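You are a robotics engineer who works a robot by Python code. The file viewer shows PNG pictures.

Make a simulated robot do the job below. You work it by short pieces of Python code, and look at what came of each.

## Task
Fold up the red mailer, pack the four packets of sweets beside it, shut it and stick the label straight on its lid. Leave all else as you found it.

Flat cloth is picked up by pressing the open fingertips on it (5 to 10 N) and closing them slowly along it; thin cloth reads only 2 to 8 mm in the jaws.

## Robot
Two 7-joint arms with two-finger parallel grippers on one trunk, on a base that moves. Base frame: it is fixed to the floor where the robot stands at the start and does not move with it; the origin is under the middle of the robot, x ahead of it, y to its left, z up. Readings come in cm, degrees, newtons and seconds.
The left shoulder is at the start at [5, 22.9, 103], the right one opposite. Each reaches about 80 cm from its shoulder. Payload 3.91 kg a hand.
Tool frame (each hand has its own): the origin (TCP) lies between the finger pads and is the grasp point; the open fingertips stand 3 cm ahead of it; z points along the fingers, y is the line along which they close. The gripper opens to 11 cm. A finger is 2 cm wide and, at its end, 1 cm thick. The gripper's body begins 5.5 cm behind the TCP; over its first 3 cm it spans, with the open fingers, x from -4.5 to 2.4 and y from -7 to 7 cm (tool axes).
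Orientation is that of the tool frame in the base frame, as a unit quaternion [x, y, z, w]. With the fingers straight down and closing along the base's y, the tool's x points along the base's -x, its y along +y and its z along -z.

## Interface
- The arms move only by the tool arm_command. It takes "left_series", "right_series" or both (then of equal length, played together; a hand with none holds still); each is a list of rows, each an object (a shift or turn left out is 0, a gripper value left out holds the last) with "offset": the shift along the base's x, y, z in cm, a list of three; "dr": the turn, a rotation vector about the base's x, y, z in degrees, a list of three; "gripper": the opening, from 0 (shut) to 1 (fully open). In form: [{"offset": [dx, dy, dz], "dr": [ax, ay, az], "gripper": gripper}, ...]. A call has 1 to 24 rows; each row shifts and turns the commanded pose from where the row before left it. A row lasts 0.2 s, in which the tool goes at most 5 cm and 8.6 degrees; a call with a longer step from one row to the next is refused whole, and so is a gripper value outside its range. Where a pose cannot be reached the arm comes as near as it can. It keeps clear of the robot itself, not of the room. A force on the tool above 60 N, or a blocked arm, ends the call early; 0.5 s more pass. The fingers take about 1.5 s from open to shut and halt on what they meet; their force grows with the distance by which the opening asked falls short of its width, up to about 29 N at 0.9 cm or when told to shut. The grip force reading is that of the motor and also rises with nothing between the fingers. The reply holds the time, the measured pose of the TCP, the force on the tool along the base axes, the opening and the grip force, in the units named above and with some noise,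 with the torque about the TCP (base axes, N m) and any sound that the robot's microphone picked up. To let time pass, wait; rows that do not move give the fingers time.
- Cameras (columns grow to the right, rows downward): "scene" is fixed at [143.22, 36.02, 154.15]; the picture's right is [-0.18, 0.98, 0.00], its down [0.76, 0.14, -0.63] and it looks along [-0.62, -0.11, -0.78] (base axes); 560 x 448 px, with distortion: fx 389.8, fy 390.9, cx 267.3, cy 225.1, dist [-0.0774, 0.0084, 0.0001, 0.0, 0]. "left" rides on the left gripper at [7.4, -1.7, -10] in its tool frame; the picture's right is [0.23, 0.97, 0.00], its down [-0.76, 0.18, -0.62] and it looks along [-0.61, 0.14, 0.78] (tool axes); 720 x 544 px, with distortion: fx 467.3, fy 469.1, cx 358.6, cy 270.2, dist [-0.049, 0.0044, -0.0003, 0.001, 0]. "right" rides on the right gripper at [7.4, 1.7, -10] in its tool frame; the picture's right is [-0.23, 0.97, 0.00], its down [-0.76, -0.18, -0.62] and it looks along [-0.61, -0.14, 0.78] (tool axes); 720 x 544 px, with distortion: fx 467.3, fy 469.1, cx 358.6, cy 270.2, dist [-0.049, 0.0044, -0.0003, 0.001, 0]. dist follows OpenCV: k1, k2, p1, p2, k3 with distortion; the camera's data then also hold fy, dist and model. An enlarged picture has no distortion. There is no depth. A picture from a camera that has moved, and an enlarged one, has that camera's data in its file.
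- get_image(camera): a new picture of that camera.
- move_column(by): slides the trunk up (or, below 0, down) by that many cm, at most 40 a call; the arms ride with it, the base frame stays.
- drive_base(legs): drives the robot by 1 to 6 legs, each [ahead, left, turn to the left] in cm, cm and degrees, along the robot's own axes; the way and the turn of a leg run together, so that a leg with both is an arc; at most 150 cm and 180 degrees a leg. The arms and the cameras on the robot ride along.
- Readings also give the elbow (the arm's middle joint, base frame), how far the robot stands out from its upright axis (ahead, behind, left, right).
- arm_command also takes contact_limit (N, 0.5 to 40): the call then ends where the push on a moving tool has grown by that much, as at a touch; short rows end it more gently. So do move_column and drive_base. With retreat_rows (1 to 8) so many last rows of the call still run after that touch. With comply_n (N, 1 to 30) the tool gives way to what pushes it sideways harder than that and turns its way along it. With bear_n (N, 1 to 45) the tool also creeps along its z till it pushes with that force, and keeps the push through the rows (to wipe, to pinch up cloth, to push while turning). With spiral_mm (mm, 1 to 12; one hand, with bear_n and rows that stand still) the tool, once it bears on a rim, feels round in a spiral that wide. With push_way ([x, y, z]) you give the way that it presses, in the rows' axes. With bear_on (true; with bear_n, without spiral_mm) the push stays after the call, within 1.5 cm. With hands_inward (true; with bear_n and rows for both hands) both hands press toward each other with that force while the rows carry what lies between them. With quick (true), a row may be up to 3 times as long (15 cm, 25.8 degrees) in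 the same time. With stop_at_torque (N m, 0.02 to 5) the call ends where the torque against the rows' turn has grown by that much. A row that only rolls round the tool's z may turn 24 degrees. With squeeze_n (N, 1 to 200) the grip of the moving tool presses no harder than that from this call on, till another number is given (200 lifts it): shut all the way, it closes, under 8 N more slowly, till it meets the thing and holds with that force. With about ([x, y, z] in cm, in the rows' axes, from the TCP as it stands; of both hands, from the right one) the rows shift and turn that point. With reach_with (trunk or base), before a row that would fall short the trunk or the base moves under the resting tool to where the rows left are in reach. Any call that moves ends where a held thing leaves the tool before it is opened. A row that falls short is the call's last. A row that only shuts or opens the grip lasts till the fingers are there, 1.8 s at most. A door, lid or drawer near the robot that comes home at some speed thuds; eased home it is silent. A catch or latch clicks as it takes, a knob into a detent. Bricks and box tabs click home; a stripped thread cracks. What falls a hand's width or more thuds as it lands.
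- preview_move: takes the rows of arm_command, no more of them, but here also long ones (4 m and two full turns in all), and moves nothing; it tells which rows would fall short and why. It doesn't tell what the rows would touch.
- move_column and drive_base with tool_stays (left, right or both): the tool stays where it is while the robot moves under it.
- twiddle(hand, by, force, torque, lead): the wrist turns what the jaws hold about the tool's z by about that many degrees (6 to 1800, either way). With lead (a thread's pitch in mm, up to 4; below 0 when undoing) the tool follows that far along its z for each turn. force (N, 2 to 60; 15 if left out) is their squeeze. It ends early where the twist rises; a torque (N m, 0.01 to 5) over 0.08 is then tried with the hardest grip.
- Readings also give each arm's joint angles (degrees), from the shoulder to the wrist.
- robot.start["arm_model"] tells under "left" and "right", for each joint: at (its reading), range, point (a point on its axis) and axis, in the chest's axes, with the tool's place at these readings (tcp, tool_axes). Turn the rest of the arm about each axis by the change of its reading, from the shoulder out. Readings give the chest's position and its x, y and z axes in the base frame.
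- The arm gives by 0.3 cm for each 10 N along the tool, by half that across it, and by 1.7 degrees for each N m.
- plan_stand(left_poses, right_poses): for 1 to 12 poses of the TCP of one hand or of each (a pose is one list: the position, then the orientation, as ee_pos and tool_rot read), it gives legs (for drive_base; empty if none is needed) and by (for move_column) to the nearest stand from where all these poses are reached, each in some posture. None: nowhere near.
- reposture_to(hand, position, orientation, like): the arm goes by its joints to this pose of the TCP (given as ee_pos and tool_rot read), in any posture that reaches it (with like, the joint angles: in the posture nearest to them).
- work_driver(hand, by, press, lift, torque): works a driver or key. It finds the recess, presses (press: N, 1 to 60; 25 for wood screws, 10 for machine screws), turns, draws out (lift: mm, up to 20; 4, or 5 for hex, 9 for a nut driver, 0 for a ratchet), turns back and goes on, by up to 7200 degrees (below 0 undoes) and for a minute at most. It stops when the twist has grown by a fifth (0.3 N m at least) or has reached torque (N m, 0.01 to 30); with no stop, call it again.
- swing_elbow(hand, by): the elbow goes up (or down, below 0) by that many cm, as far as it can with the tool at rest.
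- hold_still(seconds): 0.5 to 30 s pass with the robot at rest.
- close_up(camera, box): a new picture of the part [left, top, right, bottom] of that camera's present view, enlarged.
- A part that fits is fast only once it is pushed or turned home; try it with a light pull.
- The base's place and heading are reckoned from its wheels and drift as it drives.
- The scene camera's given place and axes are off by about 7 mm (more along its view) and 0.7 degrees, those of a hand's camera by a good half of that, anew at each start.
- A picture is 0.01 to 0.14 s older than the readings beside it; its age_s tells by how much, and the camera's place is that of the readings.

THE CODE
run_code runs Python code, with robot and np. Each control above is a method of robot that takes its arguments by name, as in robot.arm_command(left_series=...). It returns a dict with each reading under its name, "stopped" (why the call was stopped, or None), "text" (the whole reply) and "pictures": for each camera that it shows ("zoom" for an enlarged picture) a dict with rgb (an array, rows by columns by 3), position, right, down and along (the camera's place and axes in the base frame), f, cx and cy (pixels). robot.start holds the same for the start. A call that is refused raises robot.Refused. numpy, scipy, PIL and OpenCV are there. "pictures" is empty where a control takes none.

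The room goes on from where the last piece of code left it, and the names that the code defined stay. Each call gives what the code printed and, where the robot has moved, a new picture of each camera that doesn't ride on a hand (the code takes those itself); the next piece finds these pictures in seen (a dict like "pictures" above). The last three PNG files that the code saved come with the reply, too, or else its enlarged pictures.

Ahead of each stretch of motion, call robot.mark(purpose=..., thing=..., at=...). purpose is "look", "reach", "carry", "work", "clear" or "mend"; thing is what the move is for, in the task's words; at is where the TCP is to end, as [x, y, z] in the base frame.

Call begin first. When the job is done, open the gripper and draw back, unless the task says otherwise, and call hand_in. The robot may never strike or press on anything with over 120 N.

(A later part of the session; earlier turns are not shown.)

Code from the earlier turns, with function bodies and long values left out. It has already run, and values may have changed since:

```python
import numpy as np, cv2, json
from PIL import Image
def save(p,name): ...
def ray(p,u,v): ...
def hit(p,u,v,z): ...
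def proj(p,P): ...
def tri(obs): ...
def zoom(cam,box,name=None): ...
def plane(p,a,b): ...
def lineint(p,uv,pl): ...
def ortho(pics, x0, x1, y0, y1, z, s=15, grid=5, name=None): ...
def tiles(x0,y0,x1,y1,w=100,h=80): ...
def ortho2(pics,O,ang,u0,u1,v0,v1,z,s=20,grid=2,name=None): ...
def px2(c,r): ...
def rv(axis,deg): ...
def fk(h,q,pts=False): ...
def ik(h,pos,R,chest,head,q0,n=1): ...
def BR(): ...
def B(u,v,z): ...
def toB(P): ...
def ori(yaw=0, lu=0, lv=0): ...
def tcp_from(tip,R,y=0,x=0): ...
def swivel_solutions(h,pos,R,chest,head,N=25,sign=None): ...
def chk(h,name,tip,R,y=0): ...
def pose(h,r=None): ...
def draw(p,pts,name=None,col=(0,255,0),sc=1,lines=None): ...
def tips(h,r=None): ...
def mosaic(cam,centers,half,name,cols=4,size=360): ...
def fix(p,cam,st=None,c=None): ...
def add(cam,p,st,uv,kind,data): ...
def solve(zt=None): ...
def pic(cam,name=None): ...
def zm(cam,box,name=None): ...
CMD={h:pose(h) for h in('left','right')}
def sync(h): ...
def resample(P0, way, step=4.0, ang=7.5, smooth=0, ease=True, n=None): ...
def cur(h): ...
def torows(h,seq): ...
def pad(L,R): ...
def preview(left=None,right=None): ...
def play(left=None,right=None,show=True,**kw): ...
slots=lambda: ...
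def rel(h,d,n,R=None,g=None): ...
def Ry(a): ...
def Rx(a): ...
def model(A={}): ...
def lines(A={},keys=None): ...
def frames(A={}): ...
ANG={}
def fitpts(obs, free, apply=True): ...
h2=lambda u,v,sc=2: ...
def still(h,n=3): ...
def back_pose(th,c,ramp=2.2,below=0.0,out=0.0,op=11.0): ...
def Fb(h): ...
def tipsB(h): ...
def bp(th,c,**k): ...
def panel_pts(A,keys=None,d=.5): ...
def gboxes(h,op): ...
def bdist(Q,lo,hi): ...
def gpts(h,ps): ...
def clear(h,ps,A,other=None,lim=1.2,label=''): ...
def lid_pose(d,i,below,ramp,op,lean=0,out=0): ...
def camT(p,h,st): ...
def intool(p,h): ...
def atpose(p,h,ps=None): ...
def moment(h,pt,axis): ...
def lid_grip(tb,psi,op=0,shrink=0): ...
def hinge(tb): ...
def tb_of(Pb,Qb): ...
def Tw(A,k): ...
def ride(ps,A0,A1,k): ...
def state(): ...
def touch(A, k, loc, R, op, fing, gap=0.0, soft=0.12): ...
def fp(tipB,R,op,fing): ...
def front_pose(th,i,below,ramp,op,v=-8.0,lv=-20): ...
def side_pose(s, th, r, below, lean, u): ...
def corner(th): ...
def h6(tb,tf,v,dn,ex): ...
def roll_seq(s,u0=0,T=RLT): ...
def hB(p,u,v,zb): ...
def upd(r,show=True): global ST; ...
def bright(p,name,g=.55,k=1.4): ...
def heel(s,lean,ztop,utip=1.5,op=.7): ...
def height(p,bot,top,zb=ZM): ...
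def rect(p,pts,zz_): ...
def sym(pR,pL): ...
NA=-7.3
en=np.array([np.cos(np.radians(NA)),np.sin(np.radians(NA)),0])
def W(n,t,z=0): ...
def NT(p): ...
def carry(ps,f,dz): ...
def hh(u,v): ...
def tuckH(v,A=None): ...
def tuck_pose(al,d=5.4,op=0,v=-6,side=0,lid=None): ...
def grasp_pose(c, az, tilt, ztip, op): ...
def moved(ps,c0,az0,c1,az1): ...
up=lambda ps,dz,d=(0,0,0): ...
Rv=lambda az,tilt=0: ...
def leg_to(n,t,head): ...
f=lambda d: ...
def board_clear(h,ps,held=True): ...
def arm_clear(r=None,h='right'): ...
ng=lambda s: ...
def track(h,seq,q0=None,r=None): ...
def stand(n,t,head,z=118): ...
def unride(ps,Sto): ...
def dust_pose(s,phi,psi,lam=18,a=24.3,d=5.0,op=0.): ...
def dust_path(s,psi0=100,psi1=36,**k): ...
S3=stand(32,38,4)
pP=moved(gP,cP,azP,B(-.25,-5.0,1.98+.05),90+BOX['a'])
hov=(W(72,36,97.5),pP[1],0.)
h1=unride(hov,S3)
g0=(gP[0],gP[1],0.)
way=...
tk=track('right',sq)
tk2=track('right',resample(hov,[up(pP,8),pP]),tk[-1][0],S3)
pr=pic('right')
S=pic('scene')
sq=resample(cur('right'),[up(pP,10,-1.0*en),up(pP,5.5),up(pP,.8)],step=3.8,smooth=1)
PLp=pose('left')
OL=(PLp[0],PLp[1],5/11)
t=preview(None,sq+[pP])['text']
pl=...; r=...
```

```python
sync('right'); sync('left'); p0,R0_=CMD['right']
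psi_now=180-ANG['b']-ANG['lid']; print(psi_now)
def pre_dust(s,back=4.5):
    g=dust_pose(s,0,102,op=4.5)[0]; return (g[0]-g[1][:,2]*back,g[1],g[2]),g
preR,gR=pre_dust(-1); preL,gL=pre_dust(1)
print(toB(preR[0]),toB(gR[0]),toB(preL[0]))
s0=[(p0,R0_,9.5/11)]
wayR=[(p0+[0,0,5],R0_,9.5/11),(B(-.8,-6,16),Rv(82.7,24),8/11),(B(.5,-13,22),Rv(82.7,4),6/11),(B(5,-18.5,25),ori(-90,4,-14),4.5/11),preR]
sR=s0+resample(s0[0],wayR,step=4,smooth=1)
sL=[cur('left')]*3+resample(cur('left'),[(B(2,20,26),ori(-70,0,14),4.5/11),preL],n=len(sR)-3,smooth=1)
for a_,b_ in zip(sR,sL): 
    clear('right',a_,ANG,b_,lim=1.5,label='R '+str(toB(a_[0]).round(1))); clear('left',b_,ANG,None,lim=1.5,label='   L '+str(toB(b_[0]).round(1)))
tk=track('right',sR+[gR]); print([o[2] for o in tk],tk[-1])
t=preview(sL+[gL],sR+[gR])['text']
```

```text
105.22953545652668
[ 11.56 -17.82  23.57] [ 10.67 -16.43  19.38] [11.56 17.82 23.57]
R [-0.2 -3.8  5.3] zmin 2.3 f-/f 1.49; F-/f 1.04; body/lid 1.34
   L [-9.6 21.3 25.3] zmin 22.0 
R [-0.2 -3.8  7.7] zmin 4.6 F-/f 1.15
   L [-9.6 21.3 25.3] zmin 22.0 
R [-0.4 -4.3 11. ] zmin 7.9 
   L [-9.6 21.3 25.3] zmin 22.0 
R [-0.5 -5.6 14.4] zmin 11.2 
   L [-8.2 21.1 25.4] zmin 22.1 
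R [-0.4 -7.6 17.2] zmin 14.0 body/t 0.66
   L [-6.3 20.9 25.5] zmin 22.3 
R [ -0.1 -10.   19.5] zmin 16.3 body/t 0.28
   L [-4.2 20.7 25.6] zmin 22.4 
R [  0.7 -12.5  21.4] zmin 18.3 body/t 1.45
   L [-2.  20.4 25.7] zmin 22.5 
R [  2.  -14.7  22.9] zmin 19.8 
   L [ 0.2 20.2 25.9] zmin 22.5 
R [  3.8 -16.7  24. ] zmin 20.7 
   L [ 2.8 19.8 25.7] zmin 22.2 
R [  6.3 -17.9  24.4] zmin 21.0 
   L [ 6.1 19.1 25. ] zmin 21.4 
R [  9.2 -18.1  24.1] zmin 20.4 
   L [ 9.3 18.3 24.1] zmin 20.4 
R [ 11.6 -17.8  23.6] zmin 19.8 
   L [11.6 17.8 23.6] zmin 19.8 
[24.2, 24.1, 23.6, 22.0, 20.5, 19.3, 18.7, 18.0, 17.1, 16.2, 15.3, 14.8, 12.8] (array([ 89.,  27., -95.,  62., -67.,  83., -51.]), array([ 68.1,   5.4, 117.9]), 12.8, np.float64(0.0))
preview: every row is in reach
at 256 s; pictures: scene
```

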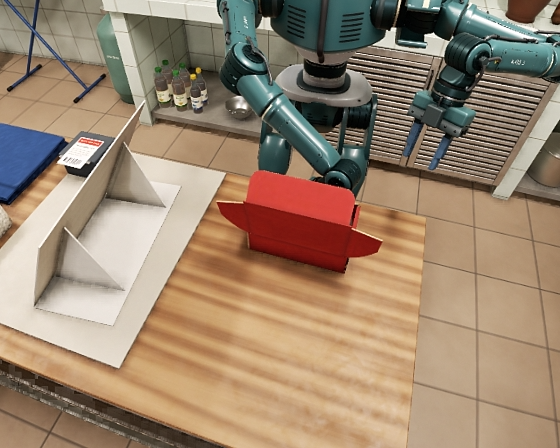

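```python
wayR=[(p0+[0,0,5.5],R0_,9.5/11),(B(-2.8,-6,16),Rv(82.7,24),8/11),(B(-2.2,-13.5,21.5),Rv(82.7,4),6/11),(B(4,-19,25),ori(-90,4,-14),4.5/11),preR]
sR=s0+resample(s0[0],wayR,step=4,smooth=1)
sL=[cur('left')]*3+resample(cur('left'),[(B(2,20,26),ori(-70,0,14),4.5/11),preL],n=len(sR)-3,smooth=1)
for a_,b_ in zip(sR,sL): clear('right',a_,ANG,b_,lim=1.8,label='R '+str(toB(a_[0]).round(1)))
t=preview(sL+[gL],sR+[gR])['text']
if 'every row' in t:
    robot.mark(purpose='clear',thing='pandan packet of sweets',at=[float(x) for x in sR[3][0]])
    r=play(None,sR[:3],show=False,squeeze_n=200)
    robot.mark(purpose='reach',thing='dust flaps of the red mailer',at=[float(x) for x in gR[0]])
    r=play(sL[3:],sR[3:],squeeze_n=200); print(arm_clear())
    pr=pic('right'); draw(pr,None,'r.png',lines=lines(ANG,['b','dR','lid','t']))
    pl=pic('left'); draw(pl,None,'l.png',lines=lines(ANG,['b','dL','lid','t','f','iL']))
    ZL=zm('scene',[200,130,400,290]); draw(ZL,None,'z1.png',lines=lines(ANG,['lid','t','dL','dR','b']),sc=1.5)
```

```text
R [-0.2 -3.8  5.3] zmin 2.3 f-/f 1.49; F+/b 1.55; F+/lid 1.77; F-/f 1.04; body/f 1.64; body/lid 1.34; cam/iL 1.64
R [-0.3 -3.8  7.8] zmin 4.7 f-/f 1.60; F-/f 1.12
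R [-0.8 -4.3 11.1] zmin 8.0 f-/f 1.61
R [-1.8 -5.6 14.4] zmin 11.3 
R [-2.5 -7.8 17. ] zmin 13.9 
R [ -2.4 -10.4  19.2] zmin 16.1 
R [ -1.7 -13.1  21.2] zmin 18.1 
R [  0.1 -15.5  22.8] zmin 19.6 
R [  2.8 -17.4  24. ] zmin 20.7 
R [  5.9 -18.3  24.4] zmin 20.9 
R [  9.1 -18.2  24. ] zmin 20.4 
R [ 11.6 -17.8  23.6] zmin 19.8 
preview: every row is in reach
['stops so far: 1']
t 260.5 stopped None
left pos [97.1, 50.96, 101.65] box [11.68 17.85 23.35] F [-0.3, 0.3, 0.2] T [0.0, -0.02, 0.01] open 4.47 0.0 q [84.1, 20.4, -68.5, 38.3, 91.7, -104.8, -73.2]
right pos [92.39, 15.63, 101.81] box [ 11.51 -17.79  23.51] F [-0.2, -0.7, 1.1] T [0.01, 0.02, 0.0] open 4.45 0.1 q [92.7, 27.3, -93.1, 59.0, -65.4, 88.3, -52.3]
['stops so far: 1']
  err left [ 0.12  0.03 -0.22] [ 0.  -0.2 -0.2]
  err right [-0.06  0.02 -0.06] [0.2 0.1 0.1]
('elbow', array([ 68.2,   5.2, 119.7]), 'arm axis to stand 14.7')
at 260 s; pictures: scene, r.png, l.png, z1.png
```

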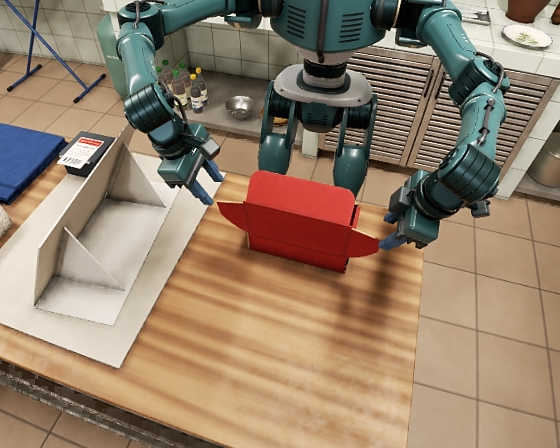

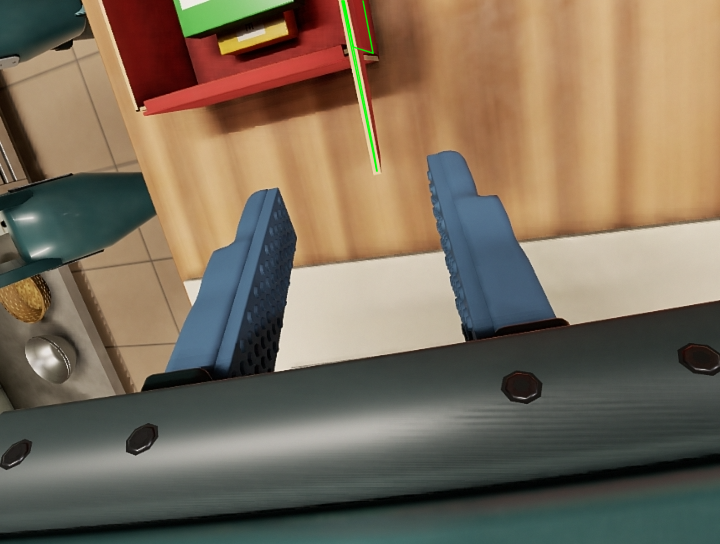

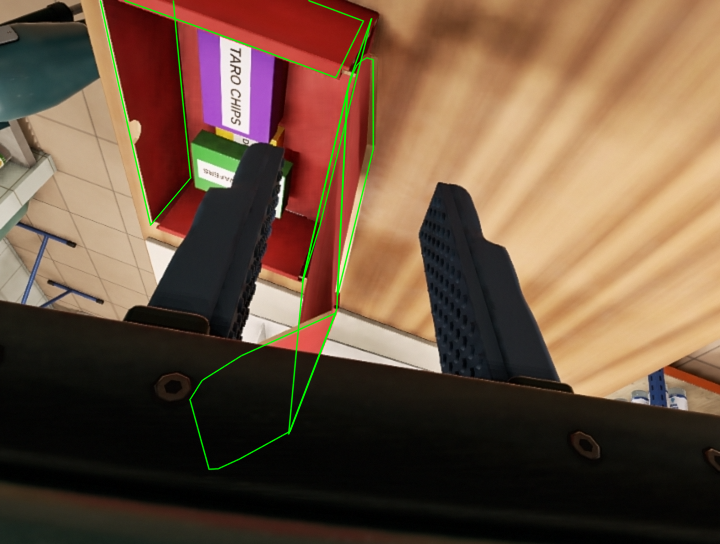

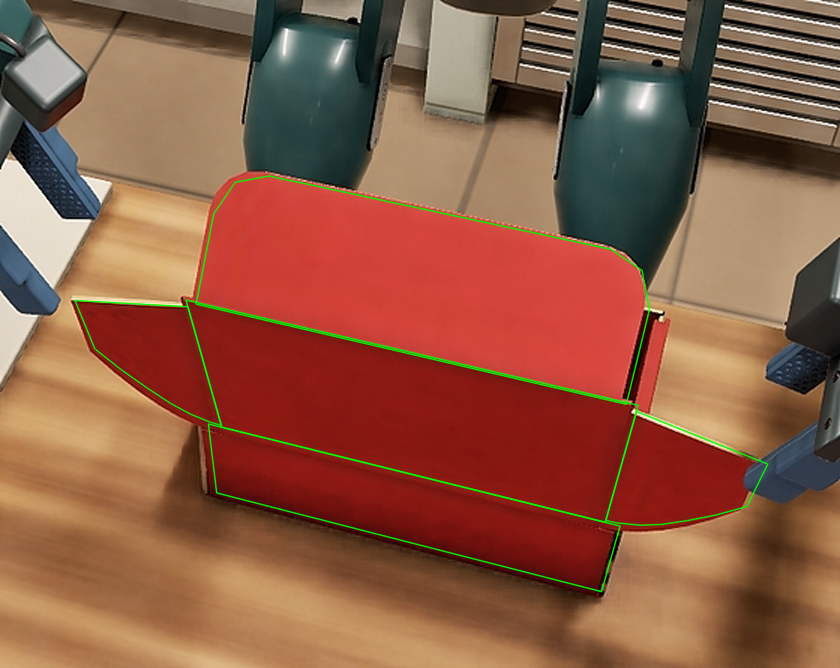

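```python
def dust_pose(s,phi,psi,lam=18,a=24.3,d=5.0,op=0.,b=None):
    n='dL' if s>0 else 'dR'; A=dict(ANG); A['dL']=A['dR']=phi
    if b is not None: A['b']=b
    A['lid']=180-psi-A['b']
    Rw,t=Tw(A,n); c,sn=np.cos(np.radians(lam)),np.sin(np.radians(lam))
    z=np.array([-c,-s*sn,0]); x=np.array([-s*sn,c,0]); R=Rw@np.array([x,np.cross(z,x),z]).T
    return (Rw@np.array([a,s*(10.5+d),-.14])+t-3*R[:,2],R,op/11),A
gR=dust_pose(-1,0,104,op=3)[0]; gL=dust_pose(1,0,104,op=3)[0]
dn=lambda h,g: resample(cur(h),[g],n=3)
phs=np.r_[4,np.linspace(11,100,13)]; pss=np.interp(phs,[0,100],[104,96])
fR=[dust_pose(-1,a_,b_) for a_,b_ in zip(phs,pss)]; fL=[dust_pose(1,a_,b_) for a_,b_ in zip(phs,pss)]
lo_=np.linspace(96,39,10)[1:]; bs=np.interp(lo_,[70,96],[89,ANG['b']])
cR=[dust_pose(-1,98,q,b=b_) for q,b_ in zip(lo_,bs)]; cL=[dust_pose(1,98,q,b=b_) for q,b_ in zip(lo_,bs)]
for i in (6,13): 
    A=dict(fR[i][1]); clear('right',fR[i][0],A,fL[i][0],lim=1.0,label='R'); clear('left',fL[i][0],A,None,lim=1.0,label='L')
A=cR[-1][1]; clear('right',cR[-1][0],A,cL[-1][0],lim=1.5,label='R'); clear('left',cL[-1][0],A,None,lim=1.5,label='L')
P_=lambda s:[q[0] for q in s]
t=preview([gL]+P_(fL)+P_(cL),[gR]+P_(fR)+P_(cR))['text']
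```

```text
R zmin 17.0 f+/dR 0.14; f-/dR -0.14; F+/dR 0.61; F-/dR 0.60
L zmin 17.0 f+/dL 0.14; f-/dL -0.14; F+/dL 0.61; F-/dL 0.60
R zmin 17.0 f+/dR 0.14; f-/dR -0.14; F+/dR 0.61; F-/t 0.70; F-/dR 0.60; body/t 0.27; body/hand 3.13
L zmin 17.0 f+/dL 0.14; f-/dL -0.14; F+/dL 0.61; F-/t 0.70; F-/dL 0.60; body/t 0.27; bump/t 0.56
R zmin 8.1 f+/dR 0.14; f+/sR 1.41; f+/iR 1.28; f-/dR -0.14; F+/t 1.43; F+/dR 0.61; F-/t 0.83; F-/dR 0.60; body/t 0.35
L zmin 4.5 f+/dL 0.14; f+/sL 1.41; f+/iL 1.28; f-/dL -0.14; F+/t 1.43; F+/dL 0.61; F-/t 0.83; F-/dL 0.60; body/t 0.35; bump/t 0.63
preview: every row is in reach
at 260 s; pictures: scene
```

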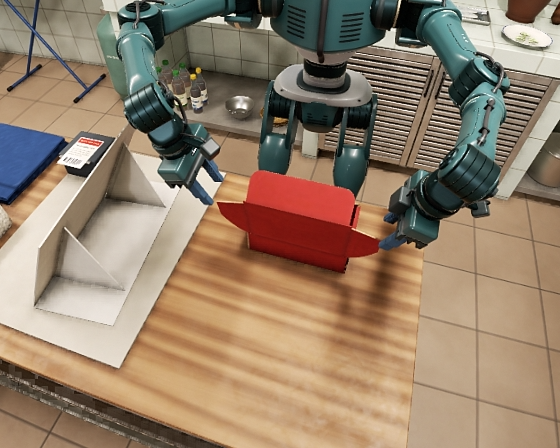

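```python
DK=dict(a=24.45,d=5.0,lam=19)
gR=dust_pose(-1,0,104,op=3,**DK)[0]; gL=dust_pose(1,0,104,op=3,**DK)[0]
fR=[dust_pose(-1,a_,b_,**DK) for a_,b_ in zip(phs,pss)]; fL=[dust_pose(1,a_,b_,**DK) for a_,b_ in zip(phs,pss)]
cR=[dust_pose(-1,98,q,b=b_,**DK) for q,b_ in zip(lo_,bs)]; cL=[dust_pose(1,98,q,b=b_,**DK) for q,b_ in zip(lo_,bs)]
t=preview([gL]+P_(fL)+P_(cL),[gR]+P_(fR)+P_(cR))['text']
if 'every row' in t:
    robot.mark(purpose='reach',thing='dust flaps of the red mailer',at=[float(x) for x in gR[0]])
    r=play(dn('left',gL)+[(gL[0],gL[1],0.)],dn('right',gR)+[(gR[0],gR[1],0.)])
    if r['left_opening']>.1 and r['right_opening']>.1:
        robot.mark(purpose='work',thing='dust flaps of the red mailer',at=[float(x) for x in fR[-1][0][0]])
        r=play(P_(fL),P_(fR)); A=fR[-1][1]; print(arm_clear())
        pr=pic('right'); draw(pr,None,'r.png',lines=lines(A,['b','dR','lid','t']))
        pl=pic('left'); draw(pl,None,'l.png',lines=lines(A,['b','dL','lid','t','f','iL']))
        ZL=zm('scene',[200,130,400,290]); draw(ZL,None,'z1.png',lines=lines(A,['lid','t','dL','dR','b']),sc=1.5)
```

```text
preview: every row is in reach
t 262.7 stopped None
left pos [96.45, 49.57, 97.66] box [11.22 16.39 19.36] F [0.1, 0.3, -0.3] T [-0.04, -0.01, -0.06] open 0.17 28.8 q [80.1, 18.6, -68.0, 36.5, 91.3, -102.5, -73.7]
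right pos [92.38, 17.09, 97.78] box [ 11.31 -16.35  19.48] F [0.1, -1.1, 0.0] T [-0.06, -0.03, -0.02] open 0.21 29.2 q [88.2, 25.3, -93.3, 57.1, -65.4, 85.6, -53.0]
['stops so far: 1']
  err left [ 0.08 -0.09 -0.05] [-0.1  0.1  0.1]
  err right [0.18 0.13 0.07] [ 0.1  0.2 -0. ]
t 266.0 stopped None
left pos [87.94, 43.66, 98.55] box [ 3.53  9.44 20.25] F [0.2, -1.1, -0.6] T [0.07, -0.04, -0.16] open 0.17 29.4 q [76.1, 31.8, -74.3, 97.9, 66.7, -95.6, 66.9]
right pos [85.44, 24.75, 98.66] box [ 3.45 -9.63 20.36] F [-0.3, 1.2, -0.2] T [0.02, 0.0, 0.17] open 0.21 29.1 q [104.7, 19.7, -110.9, 95.4, -91.0, 73.6, 89.5]
['stops so far: 1']
  err left [ 0.04 -0.06 -0.09] [-0.  -0.  -0.2]
  err right [-0.03 -0.13  0.02] [ 0.1 -0.2  0.1]
('elbow', array([ 68.3,   8.8, 125.6]), 'arm axis to stand 20.9')
at 266 s; pictures: scene, r.png, l.png, z1.png
```

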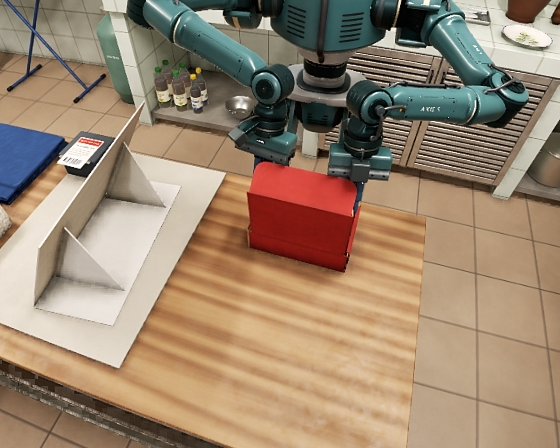

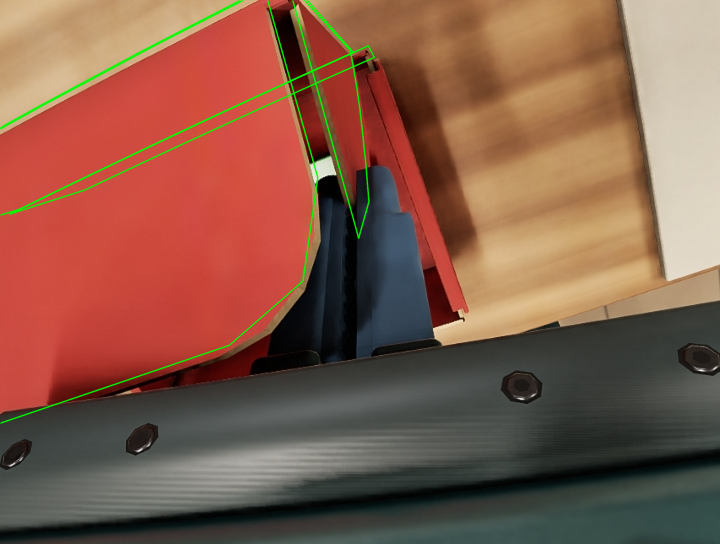

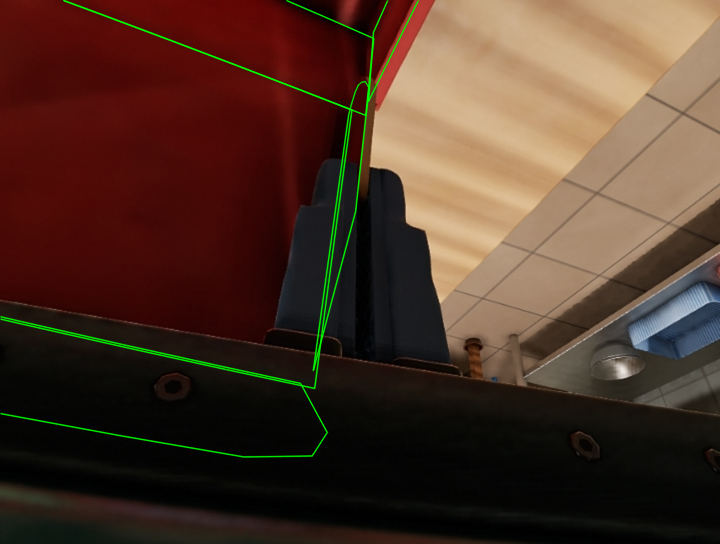

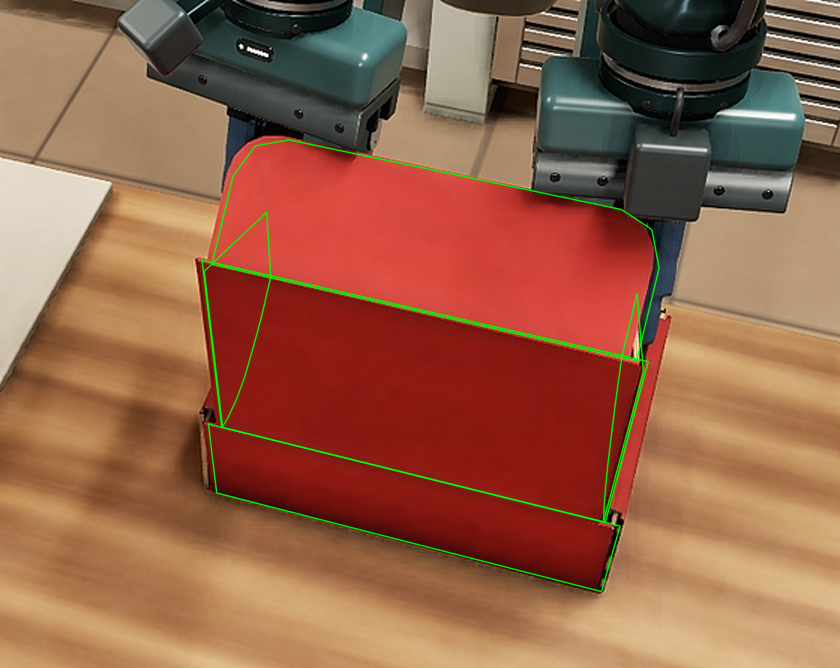

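```python
robot.mark(purpose='work',thing='lid of the red mailer',at=[float(x) for x in cR[-1][0][0]])
r=play(P_(cL)[:6],P_(cR)[:6])
pl=pic('left'); draw(pl,None,'l0.png',lines=lines(cR[5][1],['dL','f','iL']))
if max(np.linalg.norm(r['left_force']),np.linalg.norm(r['right_force']))<8:
    r=play(P_(cL)[6:],P_(cR)[6:]); A=cR[-1][1]
else: A=cR[5][1]
pr=pic('right'); draw(pr,None,'r.png',lines=lines(A,['b','dR','lid','t','sR']))
pl=pic('left'); draw(pl,None,'l.png',lines=lines(A,['b','dL','lid','t','f','iL']))
ZL=zm('scene',[220,150,380,278]); draw(ZL,None,'z1.png',lines=lines(A,['lid','t','b']),sc=1.5)
```

```text
t 267.7 stopped None
left pos [80.34, 44.98, 92.99] box [-4.18  9.78 14.69] F [1.0, 0.6, 3.1] T [0.02, 0.02, -0.1] open 0.17 29.2 q [60.0, 45.8, -89.8, 131.9, 9.0, -85.1, 93.5]
right pos [77.78, 25.81, 93.09] box [-4.28 -9.56 14.79] F [-0.2, 1.0, -1.1] T [-0.16, -0.06, 0.06] open 0.21 28.6 q [100.7, 9.2, -128.3, 124.3, -143.4, 88.7, 142.8]
['stops so far: 1']
  err left [ 0.11  0.08 -0.06] [ 0.3 -0.1 -0.2]
  err right [0.01 0.15 0.04] [ 0.1 -0.2  0.5]
t 268.7 stopped None
left pos [78.36, 45.12, 88.78] box [-6.16  9.67 10.48] F [0.9, 0.7, 0.2] T [0.05, -0.02, 0.05] open 0.17 29.0 q [48.4, 44.9, -100.5, 126.9, -29.3, -84.5, 106.6]
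right pos [75.91, 26.04, 88.85] box [-6.16 -9.57 10.55] F [0.0, 0.3, 0.1] T [-0.05, 0.09, 0.02] open 0.21 29.2 q [89.1, -3.3, -140.9, 118.4, -159.0, 108.2, 157.8]
['stops so far: 1']
  err left [-0.02 -0.04 -0.02] [-0.  -0.2  0. ]
  err right [-0.02  0.14  0.05] [-0.  -0.1  0.3]
at 269 s; pictures: scene, r.png, l.png, z1.png
```

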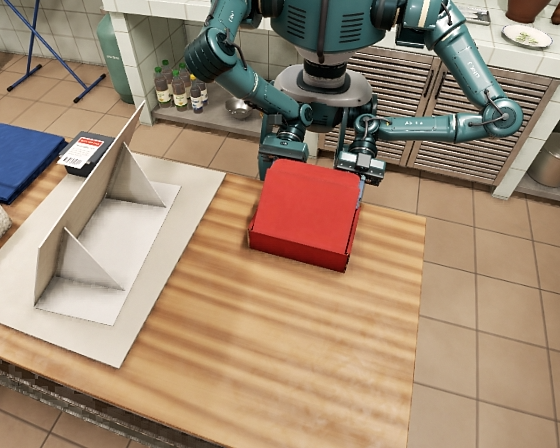

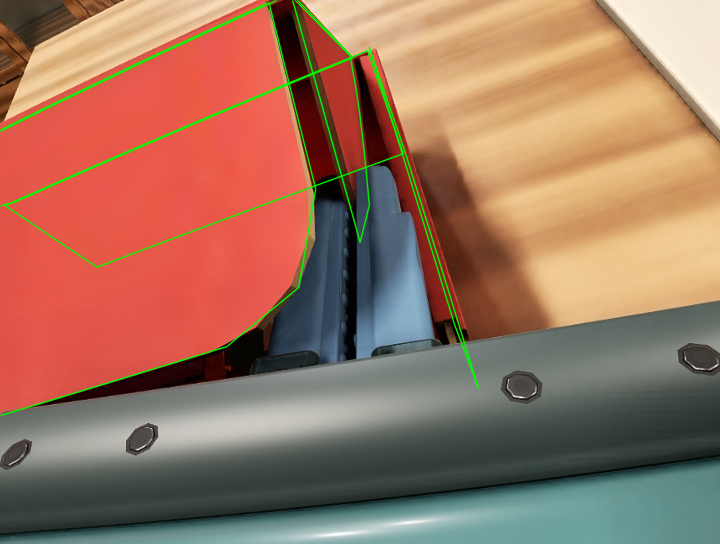

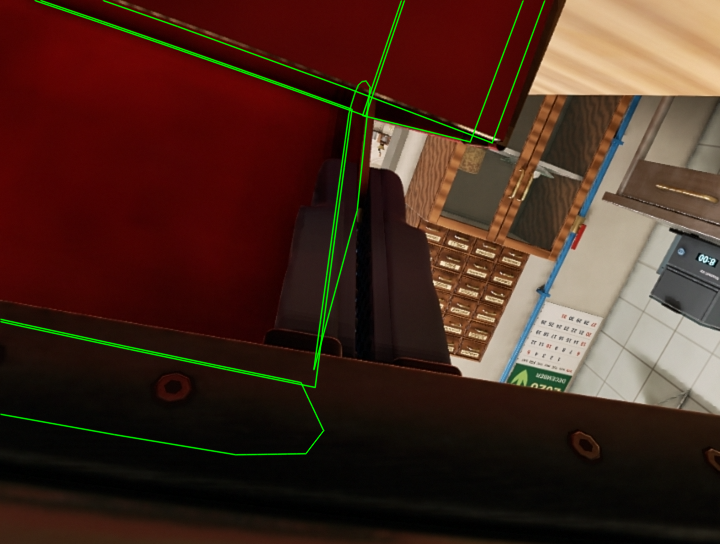

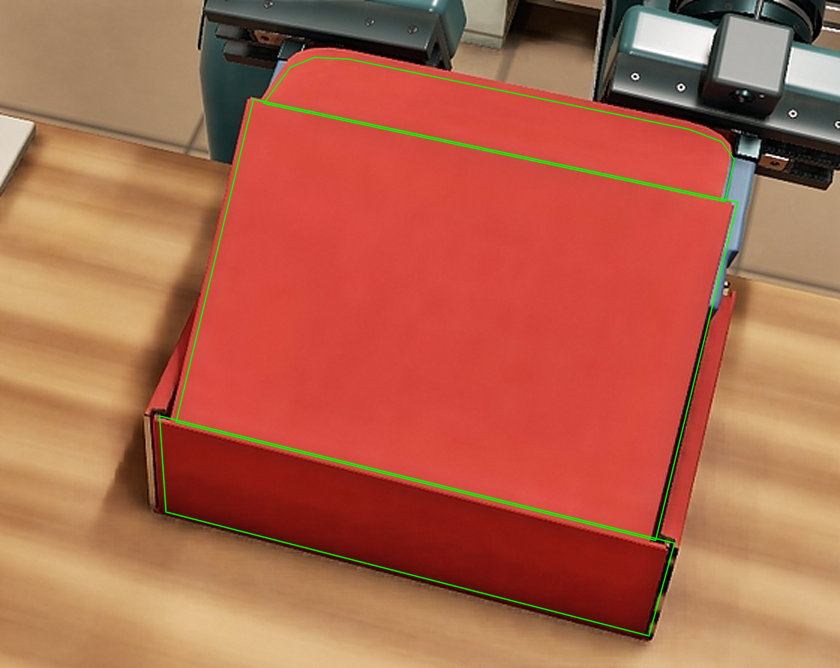

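```python
ANG.update(cR[-1][1]); ANG['dR']=89
def lidA(psi,t=None,b=89):
    A=dict(ANG,b=b); A['lid']=180-psi-b
    if t is not None: A['t']=t
    return A
RP=ori(-180,0,-4)
def press_pose(psi,gap=0,a=22.3,v=-4.5,R=None): return touch(lidA(psi),'lid',(a,v),RP if R is None else R,0,0,gap)
p0,R0_=CMD['right']; ev=BR()[:,1]; eu=BR()[:,0]; zax=R0_[:,2]
r1=(p0-1.0*ev,R0_,2.2/11)
way=[(r1[0]-3.2*zax,R0_,2.2/11),(r1[0]-3.6*zax-4.2*ev+[0,0,.5],ori(-182,-66,0),2/11),(B(-7,-15.5,17.5),ori(-181,-45,-6),1/11),(B(-2,-11,21.5),ori(-180,-20,-6),0),up(press_pose(39),3.2),press_pose(39,gap=.0)]
sR=[(p0-.5*ev,R0_,1.2/11),r1]+resample(r1,way,step=3.2,smooth=1)
PLp=pose('left'); OL=(PLp[0],PLp[1],.02)
for a_ in sR: clear('right',a_,ANG,OL,lim=1.2,label='R '+str(toB(a_[0]).round(1)))
tk=track('right',sR); print([o[2] for o in tk],tk[-1])
t=preview(None,sR)['text']
```

```text
R [ -6.1 -10.2  10.5] zmin 8.0 f+/dR 0.27; f-/dR 0.65; F+/dR 0.81; F-/t 0.81; F-/dR 1.01; body/t 0.51
R [ -6.1 -10.7  10.5] zmin 8.0 f-/dR 0.64; F-/t 0.75; F-/dR 1.00; body/t 0.51
R [ -7.6 -11.   11.1] zmin 8.6 f-/dR 0.37; F-/t 0.84
R [ -8.9 -12.3  11.7] zmin 9.4 f-/dR 0.96; F-/t 1.03
R [ -9.2 -14.1  12.6] zmin 10.4 
R [ -8.7 -15.   14. ] zmin 11.5 
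R [ -7.8 -15.2  15.7] zmin 13.0 
R [ -6.9 -15.1  17.3] zmin 14.3 
R [ -5.6 -14.2  18.6] zmin 15.5 
R [ -4.2 -13.   19.7] zmin 16.5 
R [ -2.8 -11.6  20.6] zmin 17.4 
R [-1.3 -9.8 20.7] zmin 17.5 
R [ 0.3 -7.6 19.9] zmin 16.7 
R [ 1.7 -5.6 18.6] zmin 15.4 
R [ 2.4 -4.5 16.8] zmin 13.8 
R [ 2.6 -4.3 15.1] zmin 12.1 f+/lid 0.34; f-/lid 0.59
[19.6, 19.4, 19.5, 19.3, 19.6, 19.7, 20.6, 21.6, 22.8, 23.9, 24.4, 24.3, 23.6, 22.3, 21.3, 20.6] (array([ 101.,   10., -117.,   82.,  -73.,   64.,   69.]), array([ 69.4,  13.8, 123.4]), 20.6, np.float64(0.0))
preview: every row is in reach
at 269 s; pictures: scene
```

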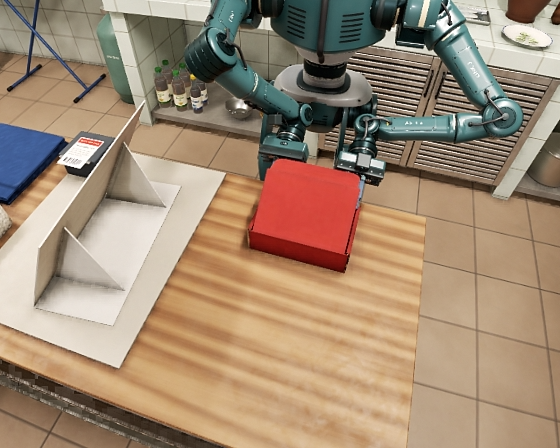

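```python
robot.mark(purpose='clear',thing='right dust flap of the red mailer',at=[float(x) for x in sR[5][0]])
r=play(None,sR[:6],show=False); pr=pic('right','r0.png')
robot.mark(purpose='reach',thing='lid of the red mailer',at=[float(x) for x in sR[-1][0]])
r=play(None,sR[6:])
ZL=zm('scene',[220,150,380,278]); draw(ZL,None,'z1.png',lines=lines(ANG,['lid','t','b']),sc=1.5)
pr=pic('right'); draw(pr,None,'r.png',lines=lines(ANG,['b','lid','sR']))
# left hand: out from under the tuck flap and round onto it
RS_=ori(0,-20,6)
def push_pose(psi,th,rho,gap=0,v=5.0): return touch(lidA(psi,th),'t',(28.95+rho,v),RS_,0,0,gap)
p0,R0_=CMD['left']; zax=R0_[:,2]
l1=(p0+1.0*ev,R0_,2.2/11)
way=[(l1[0]-3.2*zax,R0_,2.2/11),(l1[0]-3.6*zax+4.2*ev+[0,0,.5],ori(2,-66,0),2/11),(B(-11,15,17),ori(1,-48,6),1/11),(B(-11.5,11,20.5),ori(0,-30,6),0),up(push_pose(40,57,5),2.4),push_pose(39,57,5,gap=.3)]
sL=[(p0+.5*ev,R0_,1.2/11),l1]+resample(l1,way,step=3.2,smooth=1)
PRp=pose('right'); OR=(PRp[0],PRp[1],0)
A=dict(ANG,dL=89)
for a_ in sL: clear('left',a_,A,OR,lim=1.2,label='L '+str(toB(a_[0]).round(1)))
st1=[push_pose(39,th,5) for th in np.linspace(57,120,9)[1:]]
for a_ in st1[1::2]: clear('left',a_,lidA(39,120),OR,lim=0,label='P '+str(toB(a_[0]).round(1)))
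t=preview(sL[:16]+st1,None)['text']
```

```text
['stops so far: 1']
t 273.5 stopped None
left pos [78.35, 45.09, 88.82] box [-6.17  9.64 10.52] F [-0.3, -0.1, 0.4] T [0.13, 0.0, 0.01] open 0.17 28.9 q [48.2, 44.8, -100.6, 126.6, -29.3, -84.2, 106.7]
right pos [85.33, 30.01, 93.3] box [ 2.68 -4.43 15.  ] F [0.7, 1.3, 1.1] T [0.02, -0.01, -0.04] open 0.0 22.9 q [99.5, 11.3, -115.5, 81.7, -74.9, 64.5, 69.5]
['stops so far: 1']
  err right [ 0.09 -0.14 -0.14] [ 0.1 -0.1  0.2]
L [-6.1 10.2 10.5] zmin 4.3 f+/dL 0.27; f-/dL 0.65; F+/dL 0.81; F-/t 0.81; F-/dL 1.01; body/t 0.51; bump/t 0.99
L [-6.1 10.7 10.5] zmin 4.3 f-/dL 0.64; F-/t 0.75; F-/dL 1.00; body/t 0.51; bump/t 1.11
L [-7.6 10.9 11.1] zmin 4.9 f-/dL 0.40; F-/t 0.83
L [-8.9 12.2 11.7] zmin 5.7 f-/dL 0.94; F-/t 1.02
L [-9.6 14.  12.5] zmin 7.1 
L [-10.1  14.8  14. ] zmin 9.9 
L [-10.6  14.8  15.7] zmin 12.9 
L [-11.   14.3  17.3] zmin 14.3 
L [-11.2  13.1  18.7] zmin 15.6 
L [-11.2  11.3  19.8] zmin 16.7 
L [-10.7   9.1  20.4] zmin 17.2 
L [-9.9  6.7 20.3] zmin 17.0 
L [-9.4  5.1 19.4] zmin 16.2 
L [-9.4  4.6 18.1] zmin 14.8 f+/t 0.59; f-/t 0.67
P [-9.9  4.6 16.1] zmin 12.8 
P [-9.1  4.7 15. ] zmin 11.8 
P [-7.9  4.9 14.2] zmin 10.9 
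P [-6.6  5.1 13.7] zmin 10.5 
preview: left hand would fall short: row 7, 8, 9, 10 (row 7: joint 4 at its end (1 is at the shoulder); short by 1.1 cm and 3.0 degrees; another posture of the arm reaches the last pose; with reach_with the robot looks for a place from which the rows are in reach)
at 273 s; pictures: scene, r0.png, z1.png, r.png
```

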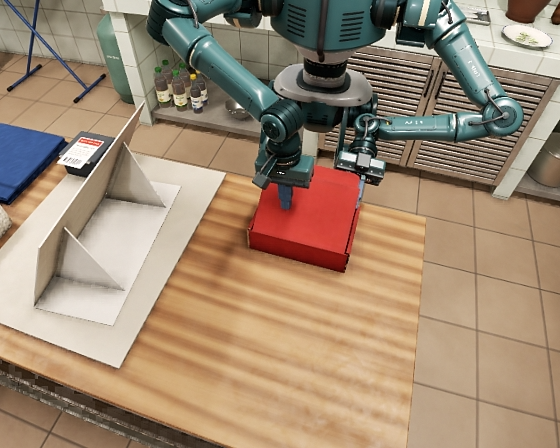

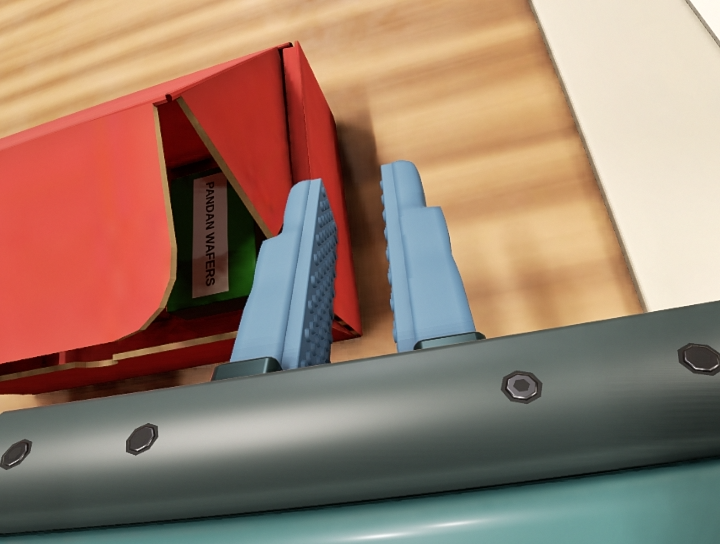

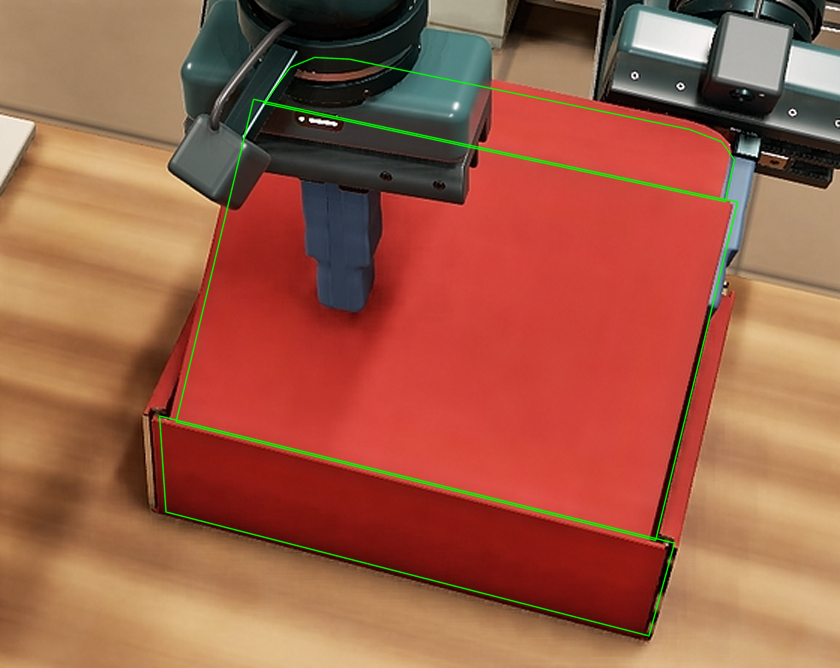

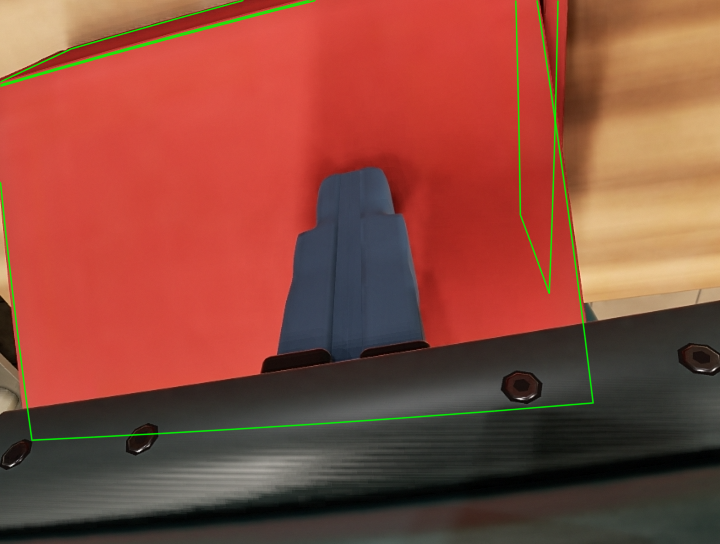

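```python
way=[(l1[0]-3.2*zax,R0_,2.2/11),(l1[0]-3.2*zax+4.2*ev+[0,0,.3],ori(2,-65,0),2/11),(B(-7,16,15.5),ori(1,-46,5),1/11),(B(-7.5,12.5,20.8),ori(0,-27,6),0),up(push_pose(40,57,5),2.4),push_pose(39,57,5,gap=.3)]
sL=[(p0+.5*ev,R0_,1.2/11),l1]+resample(l1,way,step=3.2,smooth=1)
for a_ in sL[2:]: clear('left',a_,A,OR,lim=1.2,label='L '+str(toB(a_[0]).round(1)))
t=preview(sL+st1,None)['text']; print(len(sL))
if 'every row' in t:
    robot.mark(purpose='clear',thing='left dust flap of the red mailer',at=[float(x) for x in sL[5][0]])
    r=play(sL[:6],None,show=False); pl=pic('left','l0.png')
    robot.mark(purpose='reach',thing='tuck flap of the red mailer',at=[float(x) for x in sL[-1][0]])
    r=play(sL[6:],None); ANG['dL']=89
    pl=pic('left'); draw(pl,None,'l.png',lines=lines(ANG,['f','t','sL']))
    ZL=zm('scene',[220,150,380,278]); draw(ZL,None,'z1.png',lines=lines(ANG,['lid','t','b']),sc=1.5)
```

```text
L [-7.6 11.  11.1] zmin 4.9 f-/dL 0.33; F-/t 0.88
L [-8.7 12.4 11.6] zmin 5.8 f-/dL 0.77; F-/t 1.10
L [-8.9 14.2 12.3] zmin 7.3 
L [-8.2 15.3 13.4] zmin 9.9 
L [-7.5 15.5 14.9] zmin 12.0 
L [-7.2 15.1 16.5] zmin 13.5 
L [-7.3 14.  18.5] zmin 15.3 
L [-7.6 12.3 20.1] zmin 16.8 
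L [-8.   9.8 20.6] zmin 17.4 
L [-8.6  7.  20.4] zmin 17.1 
L [-9.1  5.2 19.5] zmin 16.2 
L [-9.4  4.6 18.1] zmin 14.8 f+/t 0.59; f-/t 0.67
preview: every row is in reach
14
['stops so far: 1']
t 277.1 stopped None
left pos [74.63, 40.44, 96.36] box [-9.26  4.55 18.06] F [0.8, 0.9, 0.1] T [0.0, -0.01, 0.03] open 0.0 21.8 q [79.1, 39.8, -88.1, 130.5, 60.8, -84.4, 87.8]
right pos [85.35, 30.16, 93.4] box [ 2.68 -4.28 15.1 ] F [1.1, 0.1, 1.2] T [0.01, 0.0, -0.01] open 0.0 22.6 q [99.9, 11.4, -115.3, 81.8, -74.7, 64.9, 69.4]
['stops so far: 1']
  err left [ 0.13 -0.07 -0.01] [-0.1 -0.   0.2]
at 277 s; pictures: scene, l0.png, l.png, z1.png
```

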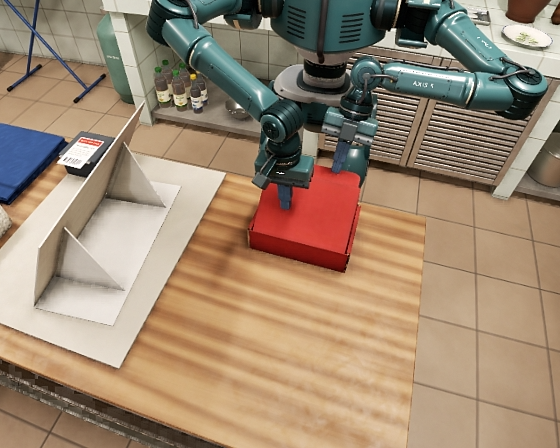

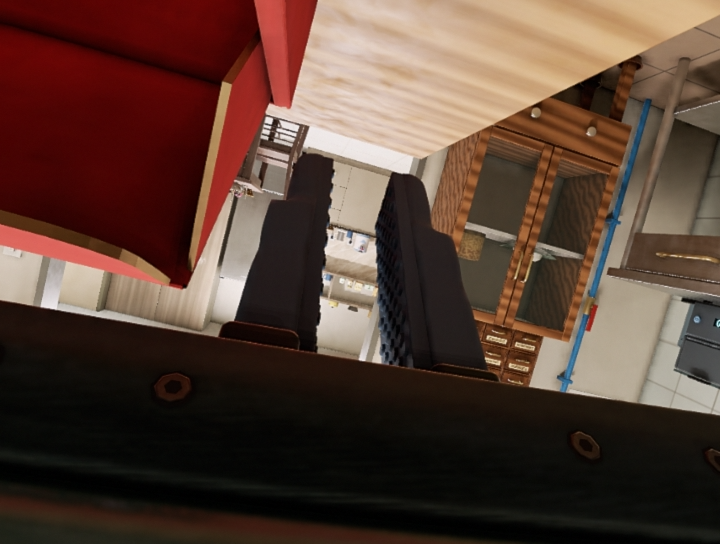

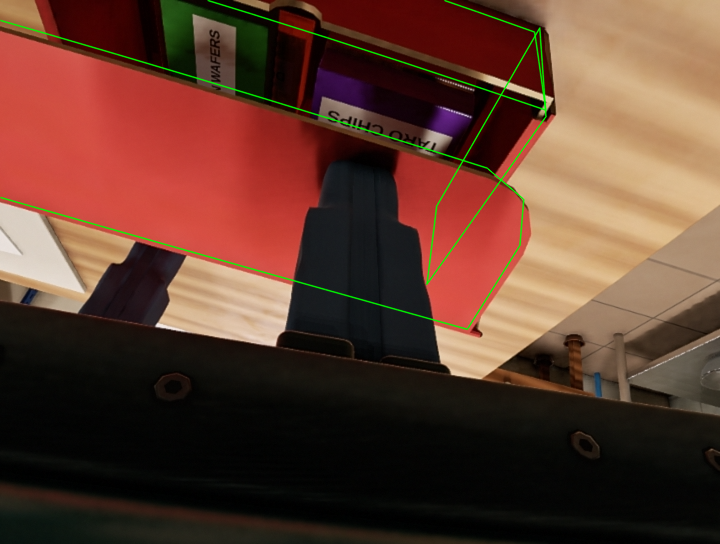

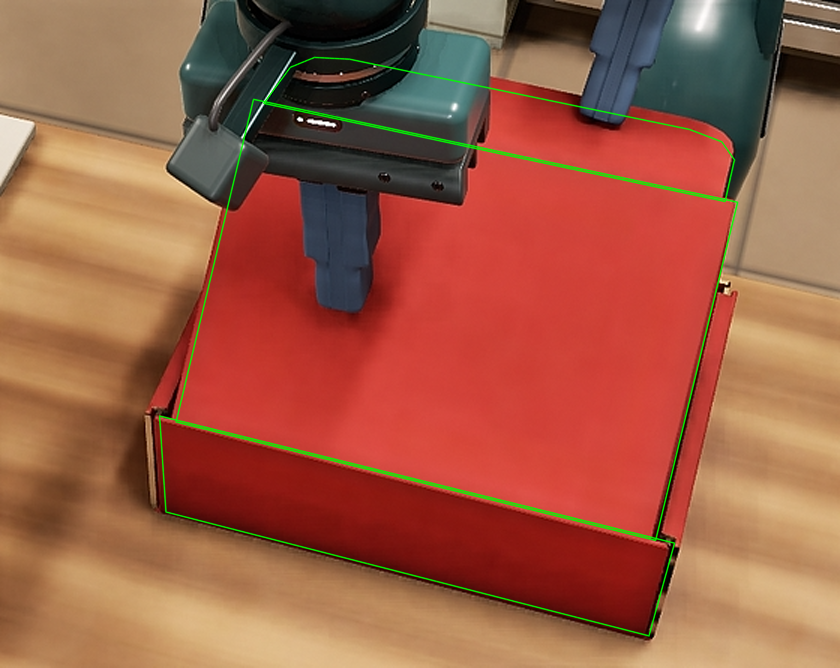

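```python
ths=np.linspace(57,118,9)[1:]; pss=np.linspace(39,35.5,9)[1:]
sL=[push_pose(q,th,4.9) for q,th in zip(pss,ths)]; sR=[press_pose(q) for q in pss]
robot.mark(purpose='work',thing='tuck flap of the red mailer',at=[float(x) for x in sL[-1][0]])
r=play(ng(sL),ng(sR)); A=lidA(35.5,118)
pl=pic('left'); draw(pl,None,'l.png',lines=lines(A,['f','t','sL']))
ZL=zm('scene',[220,150,380,278]); draw(ZL,None,'z1.png',lines=lines(A,['lid','b']),sc=1.5)
```

```text
t 279.0 stopped None
left pos [76.96, 40.76, 91.42] box [-6.99  5.17 13.12] F [-1.0, 0.0, 1.2] T [0.03, -0.03, 0.01] open 0.0 22.2 q [75.2, 40.0, -92.7, 124.0, 54.6, -77.5, 84.1]
right pos [84.87, 30.35, 93.09] box [ 2.18 -4.15 14.79] F [0.4, -0.1, 0.1] T [0.05, -0.01, 0.01] open 0.0 22.6 q [99.9, 11.2, -115.4, 82.5, -75.0, 64.6, 70.3]
['stops so far: 1']
  err left [0.03 0.02 0.03] [-0.2 -0.   0. ]
  err right [-0.12  0.12  0.01] [0.1 0.  0.3]
at 279 s; pictures: scene, l.png, z1.png
```

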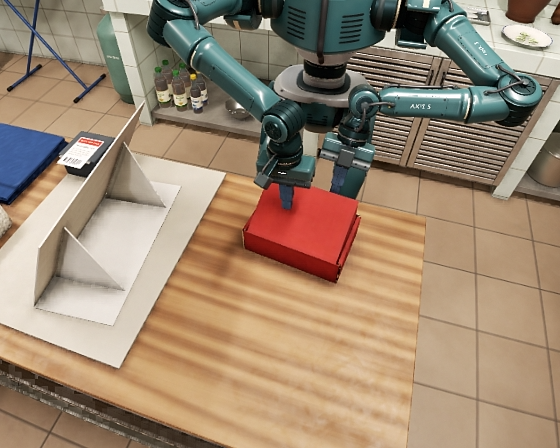

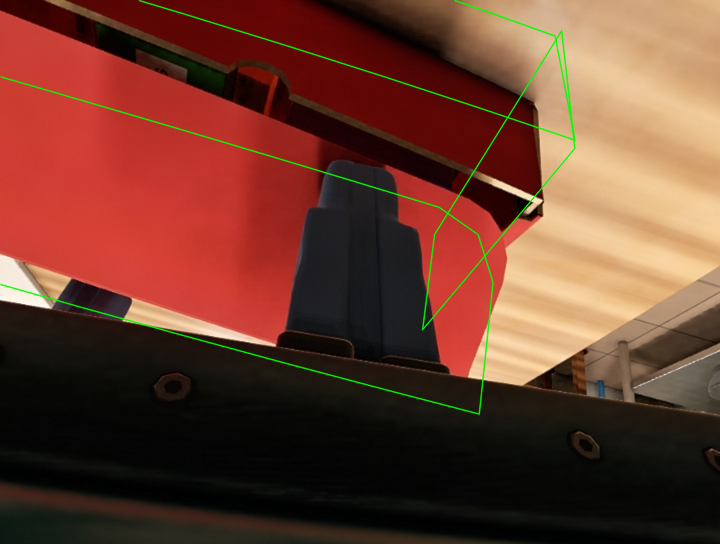

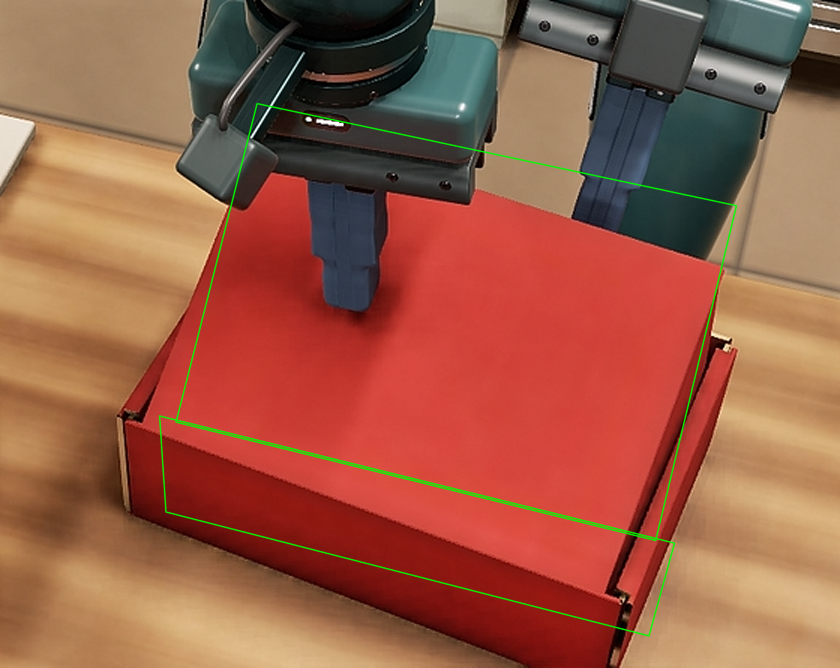

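```python
ZL=zm('scene',[230,175,370,287]); Image.fromarray(cv2.resize(ZL['rgb'],None,fx=2,fy=2,interpolation=cv2.INTER_CUBIC)).save('z1.png')
ZLl=zm('left',[380,80,620,400]); bright(ZLl,'z2.png',.7,1.2); print(ZLl['rgb'].shape)
pr=pic('right','r.png')
```

```text
(546, 720, 3)
at 279 s; pictures: z1.png, z2.png, r.png
```

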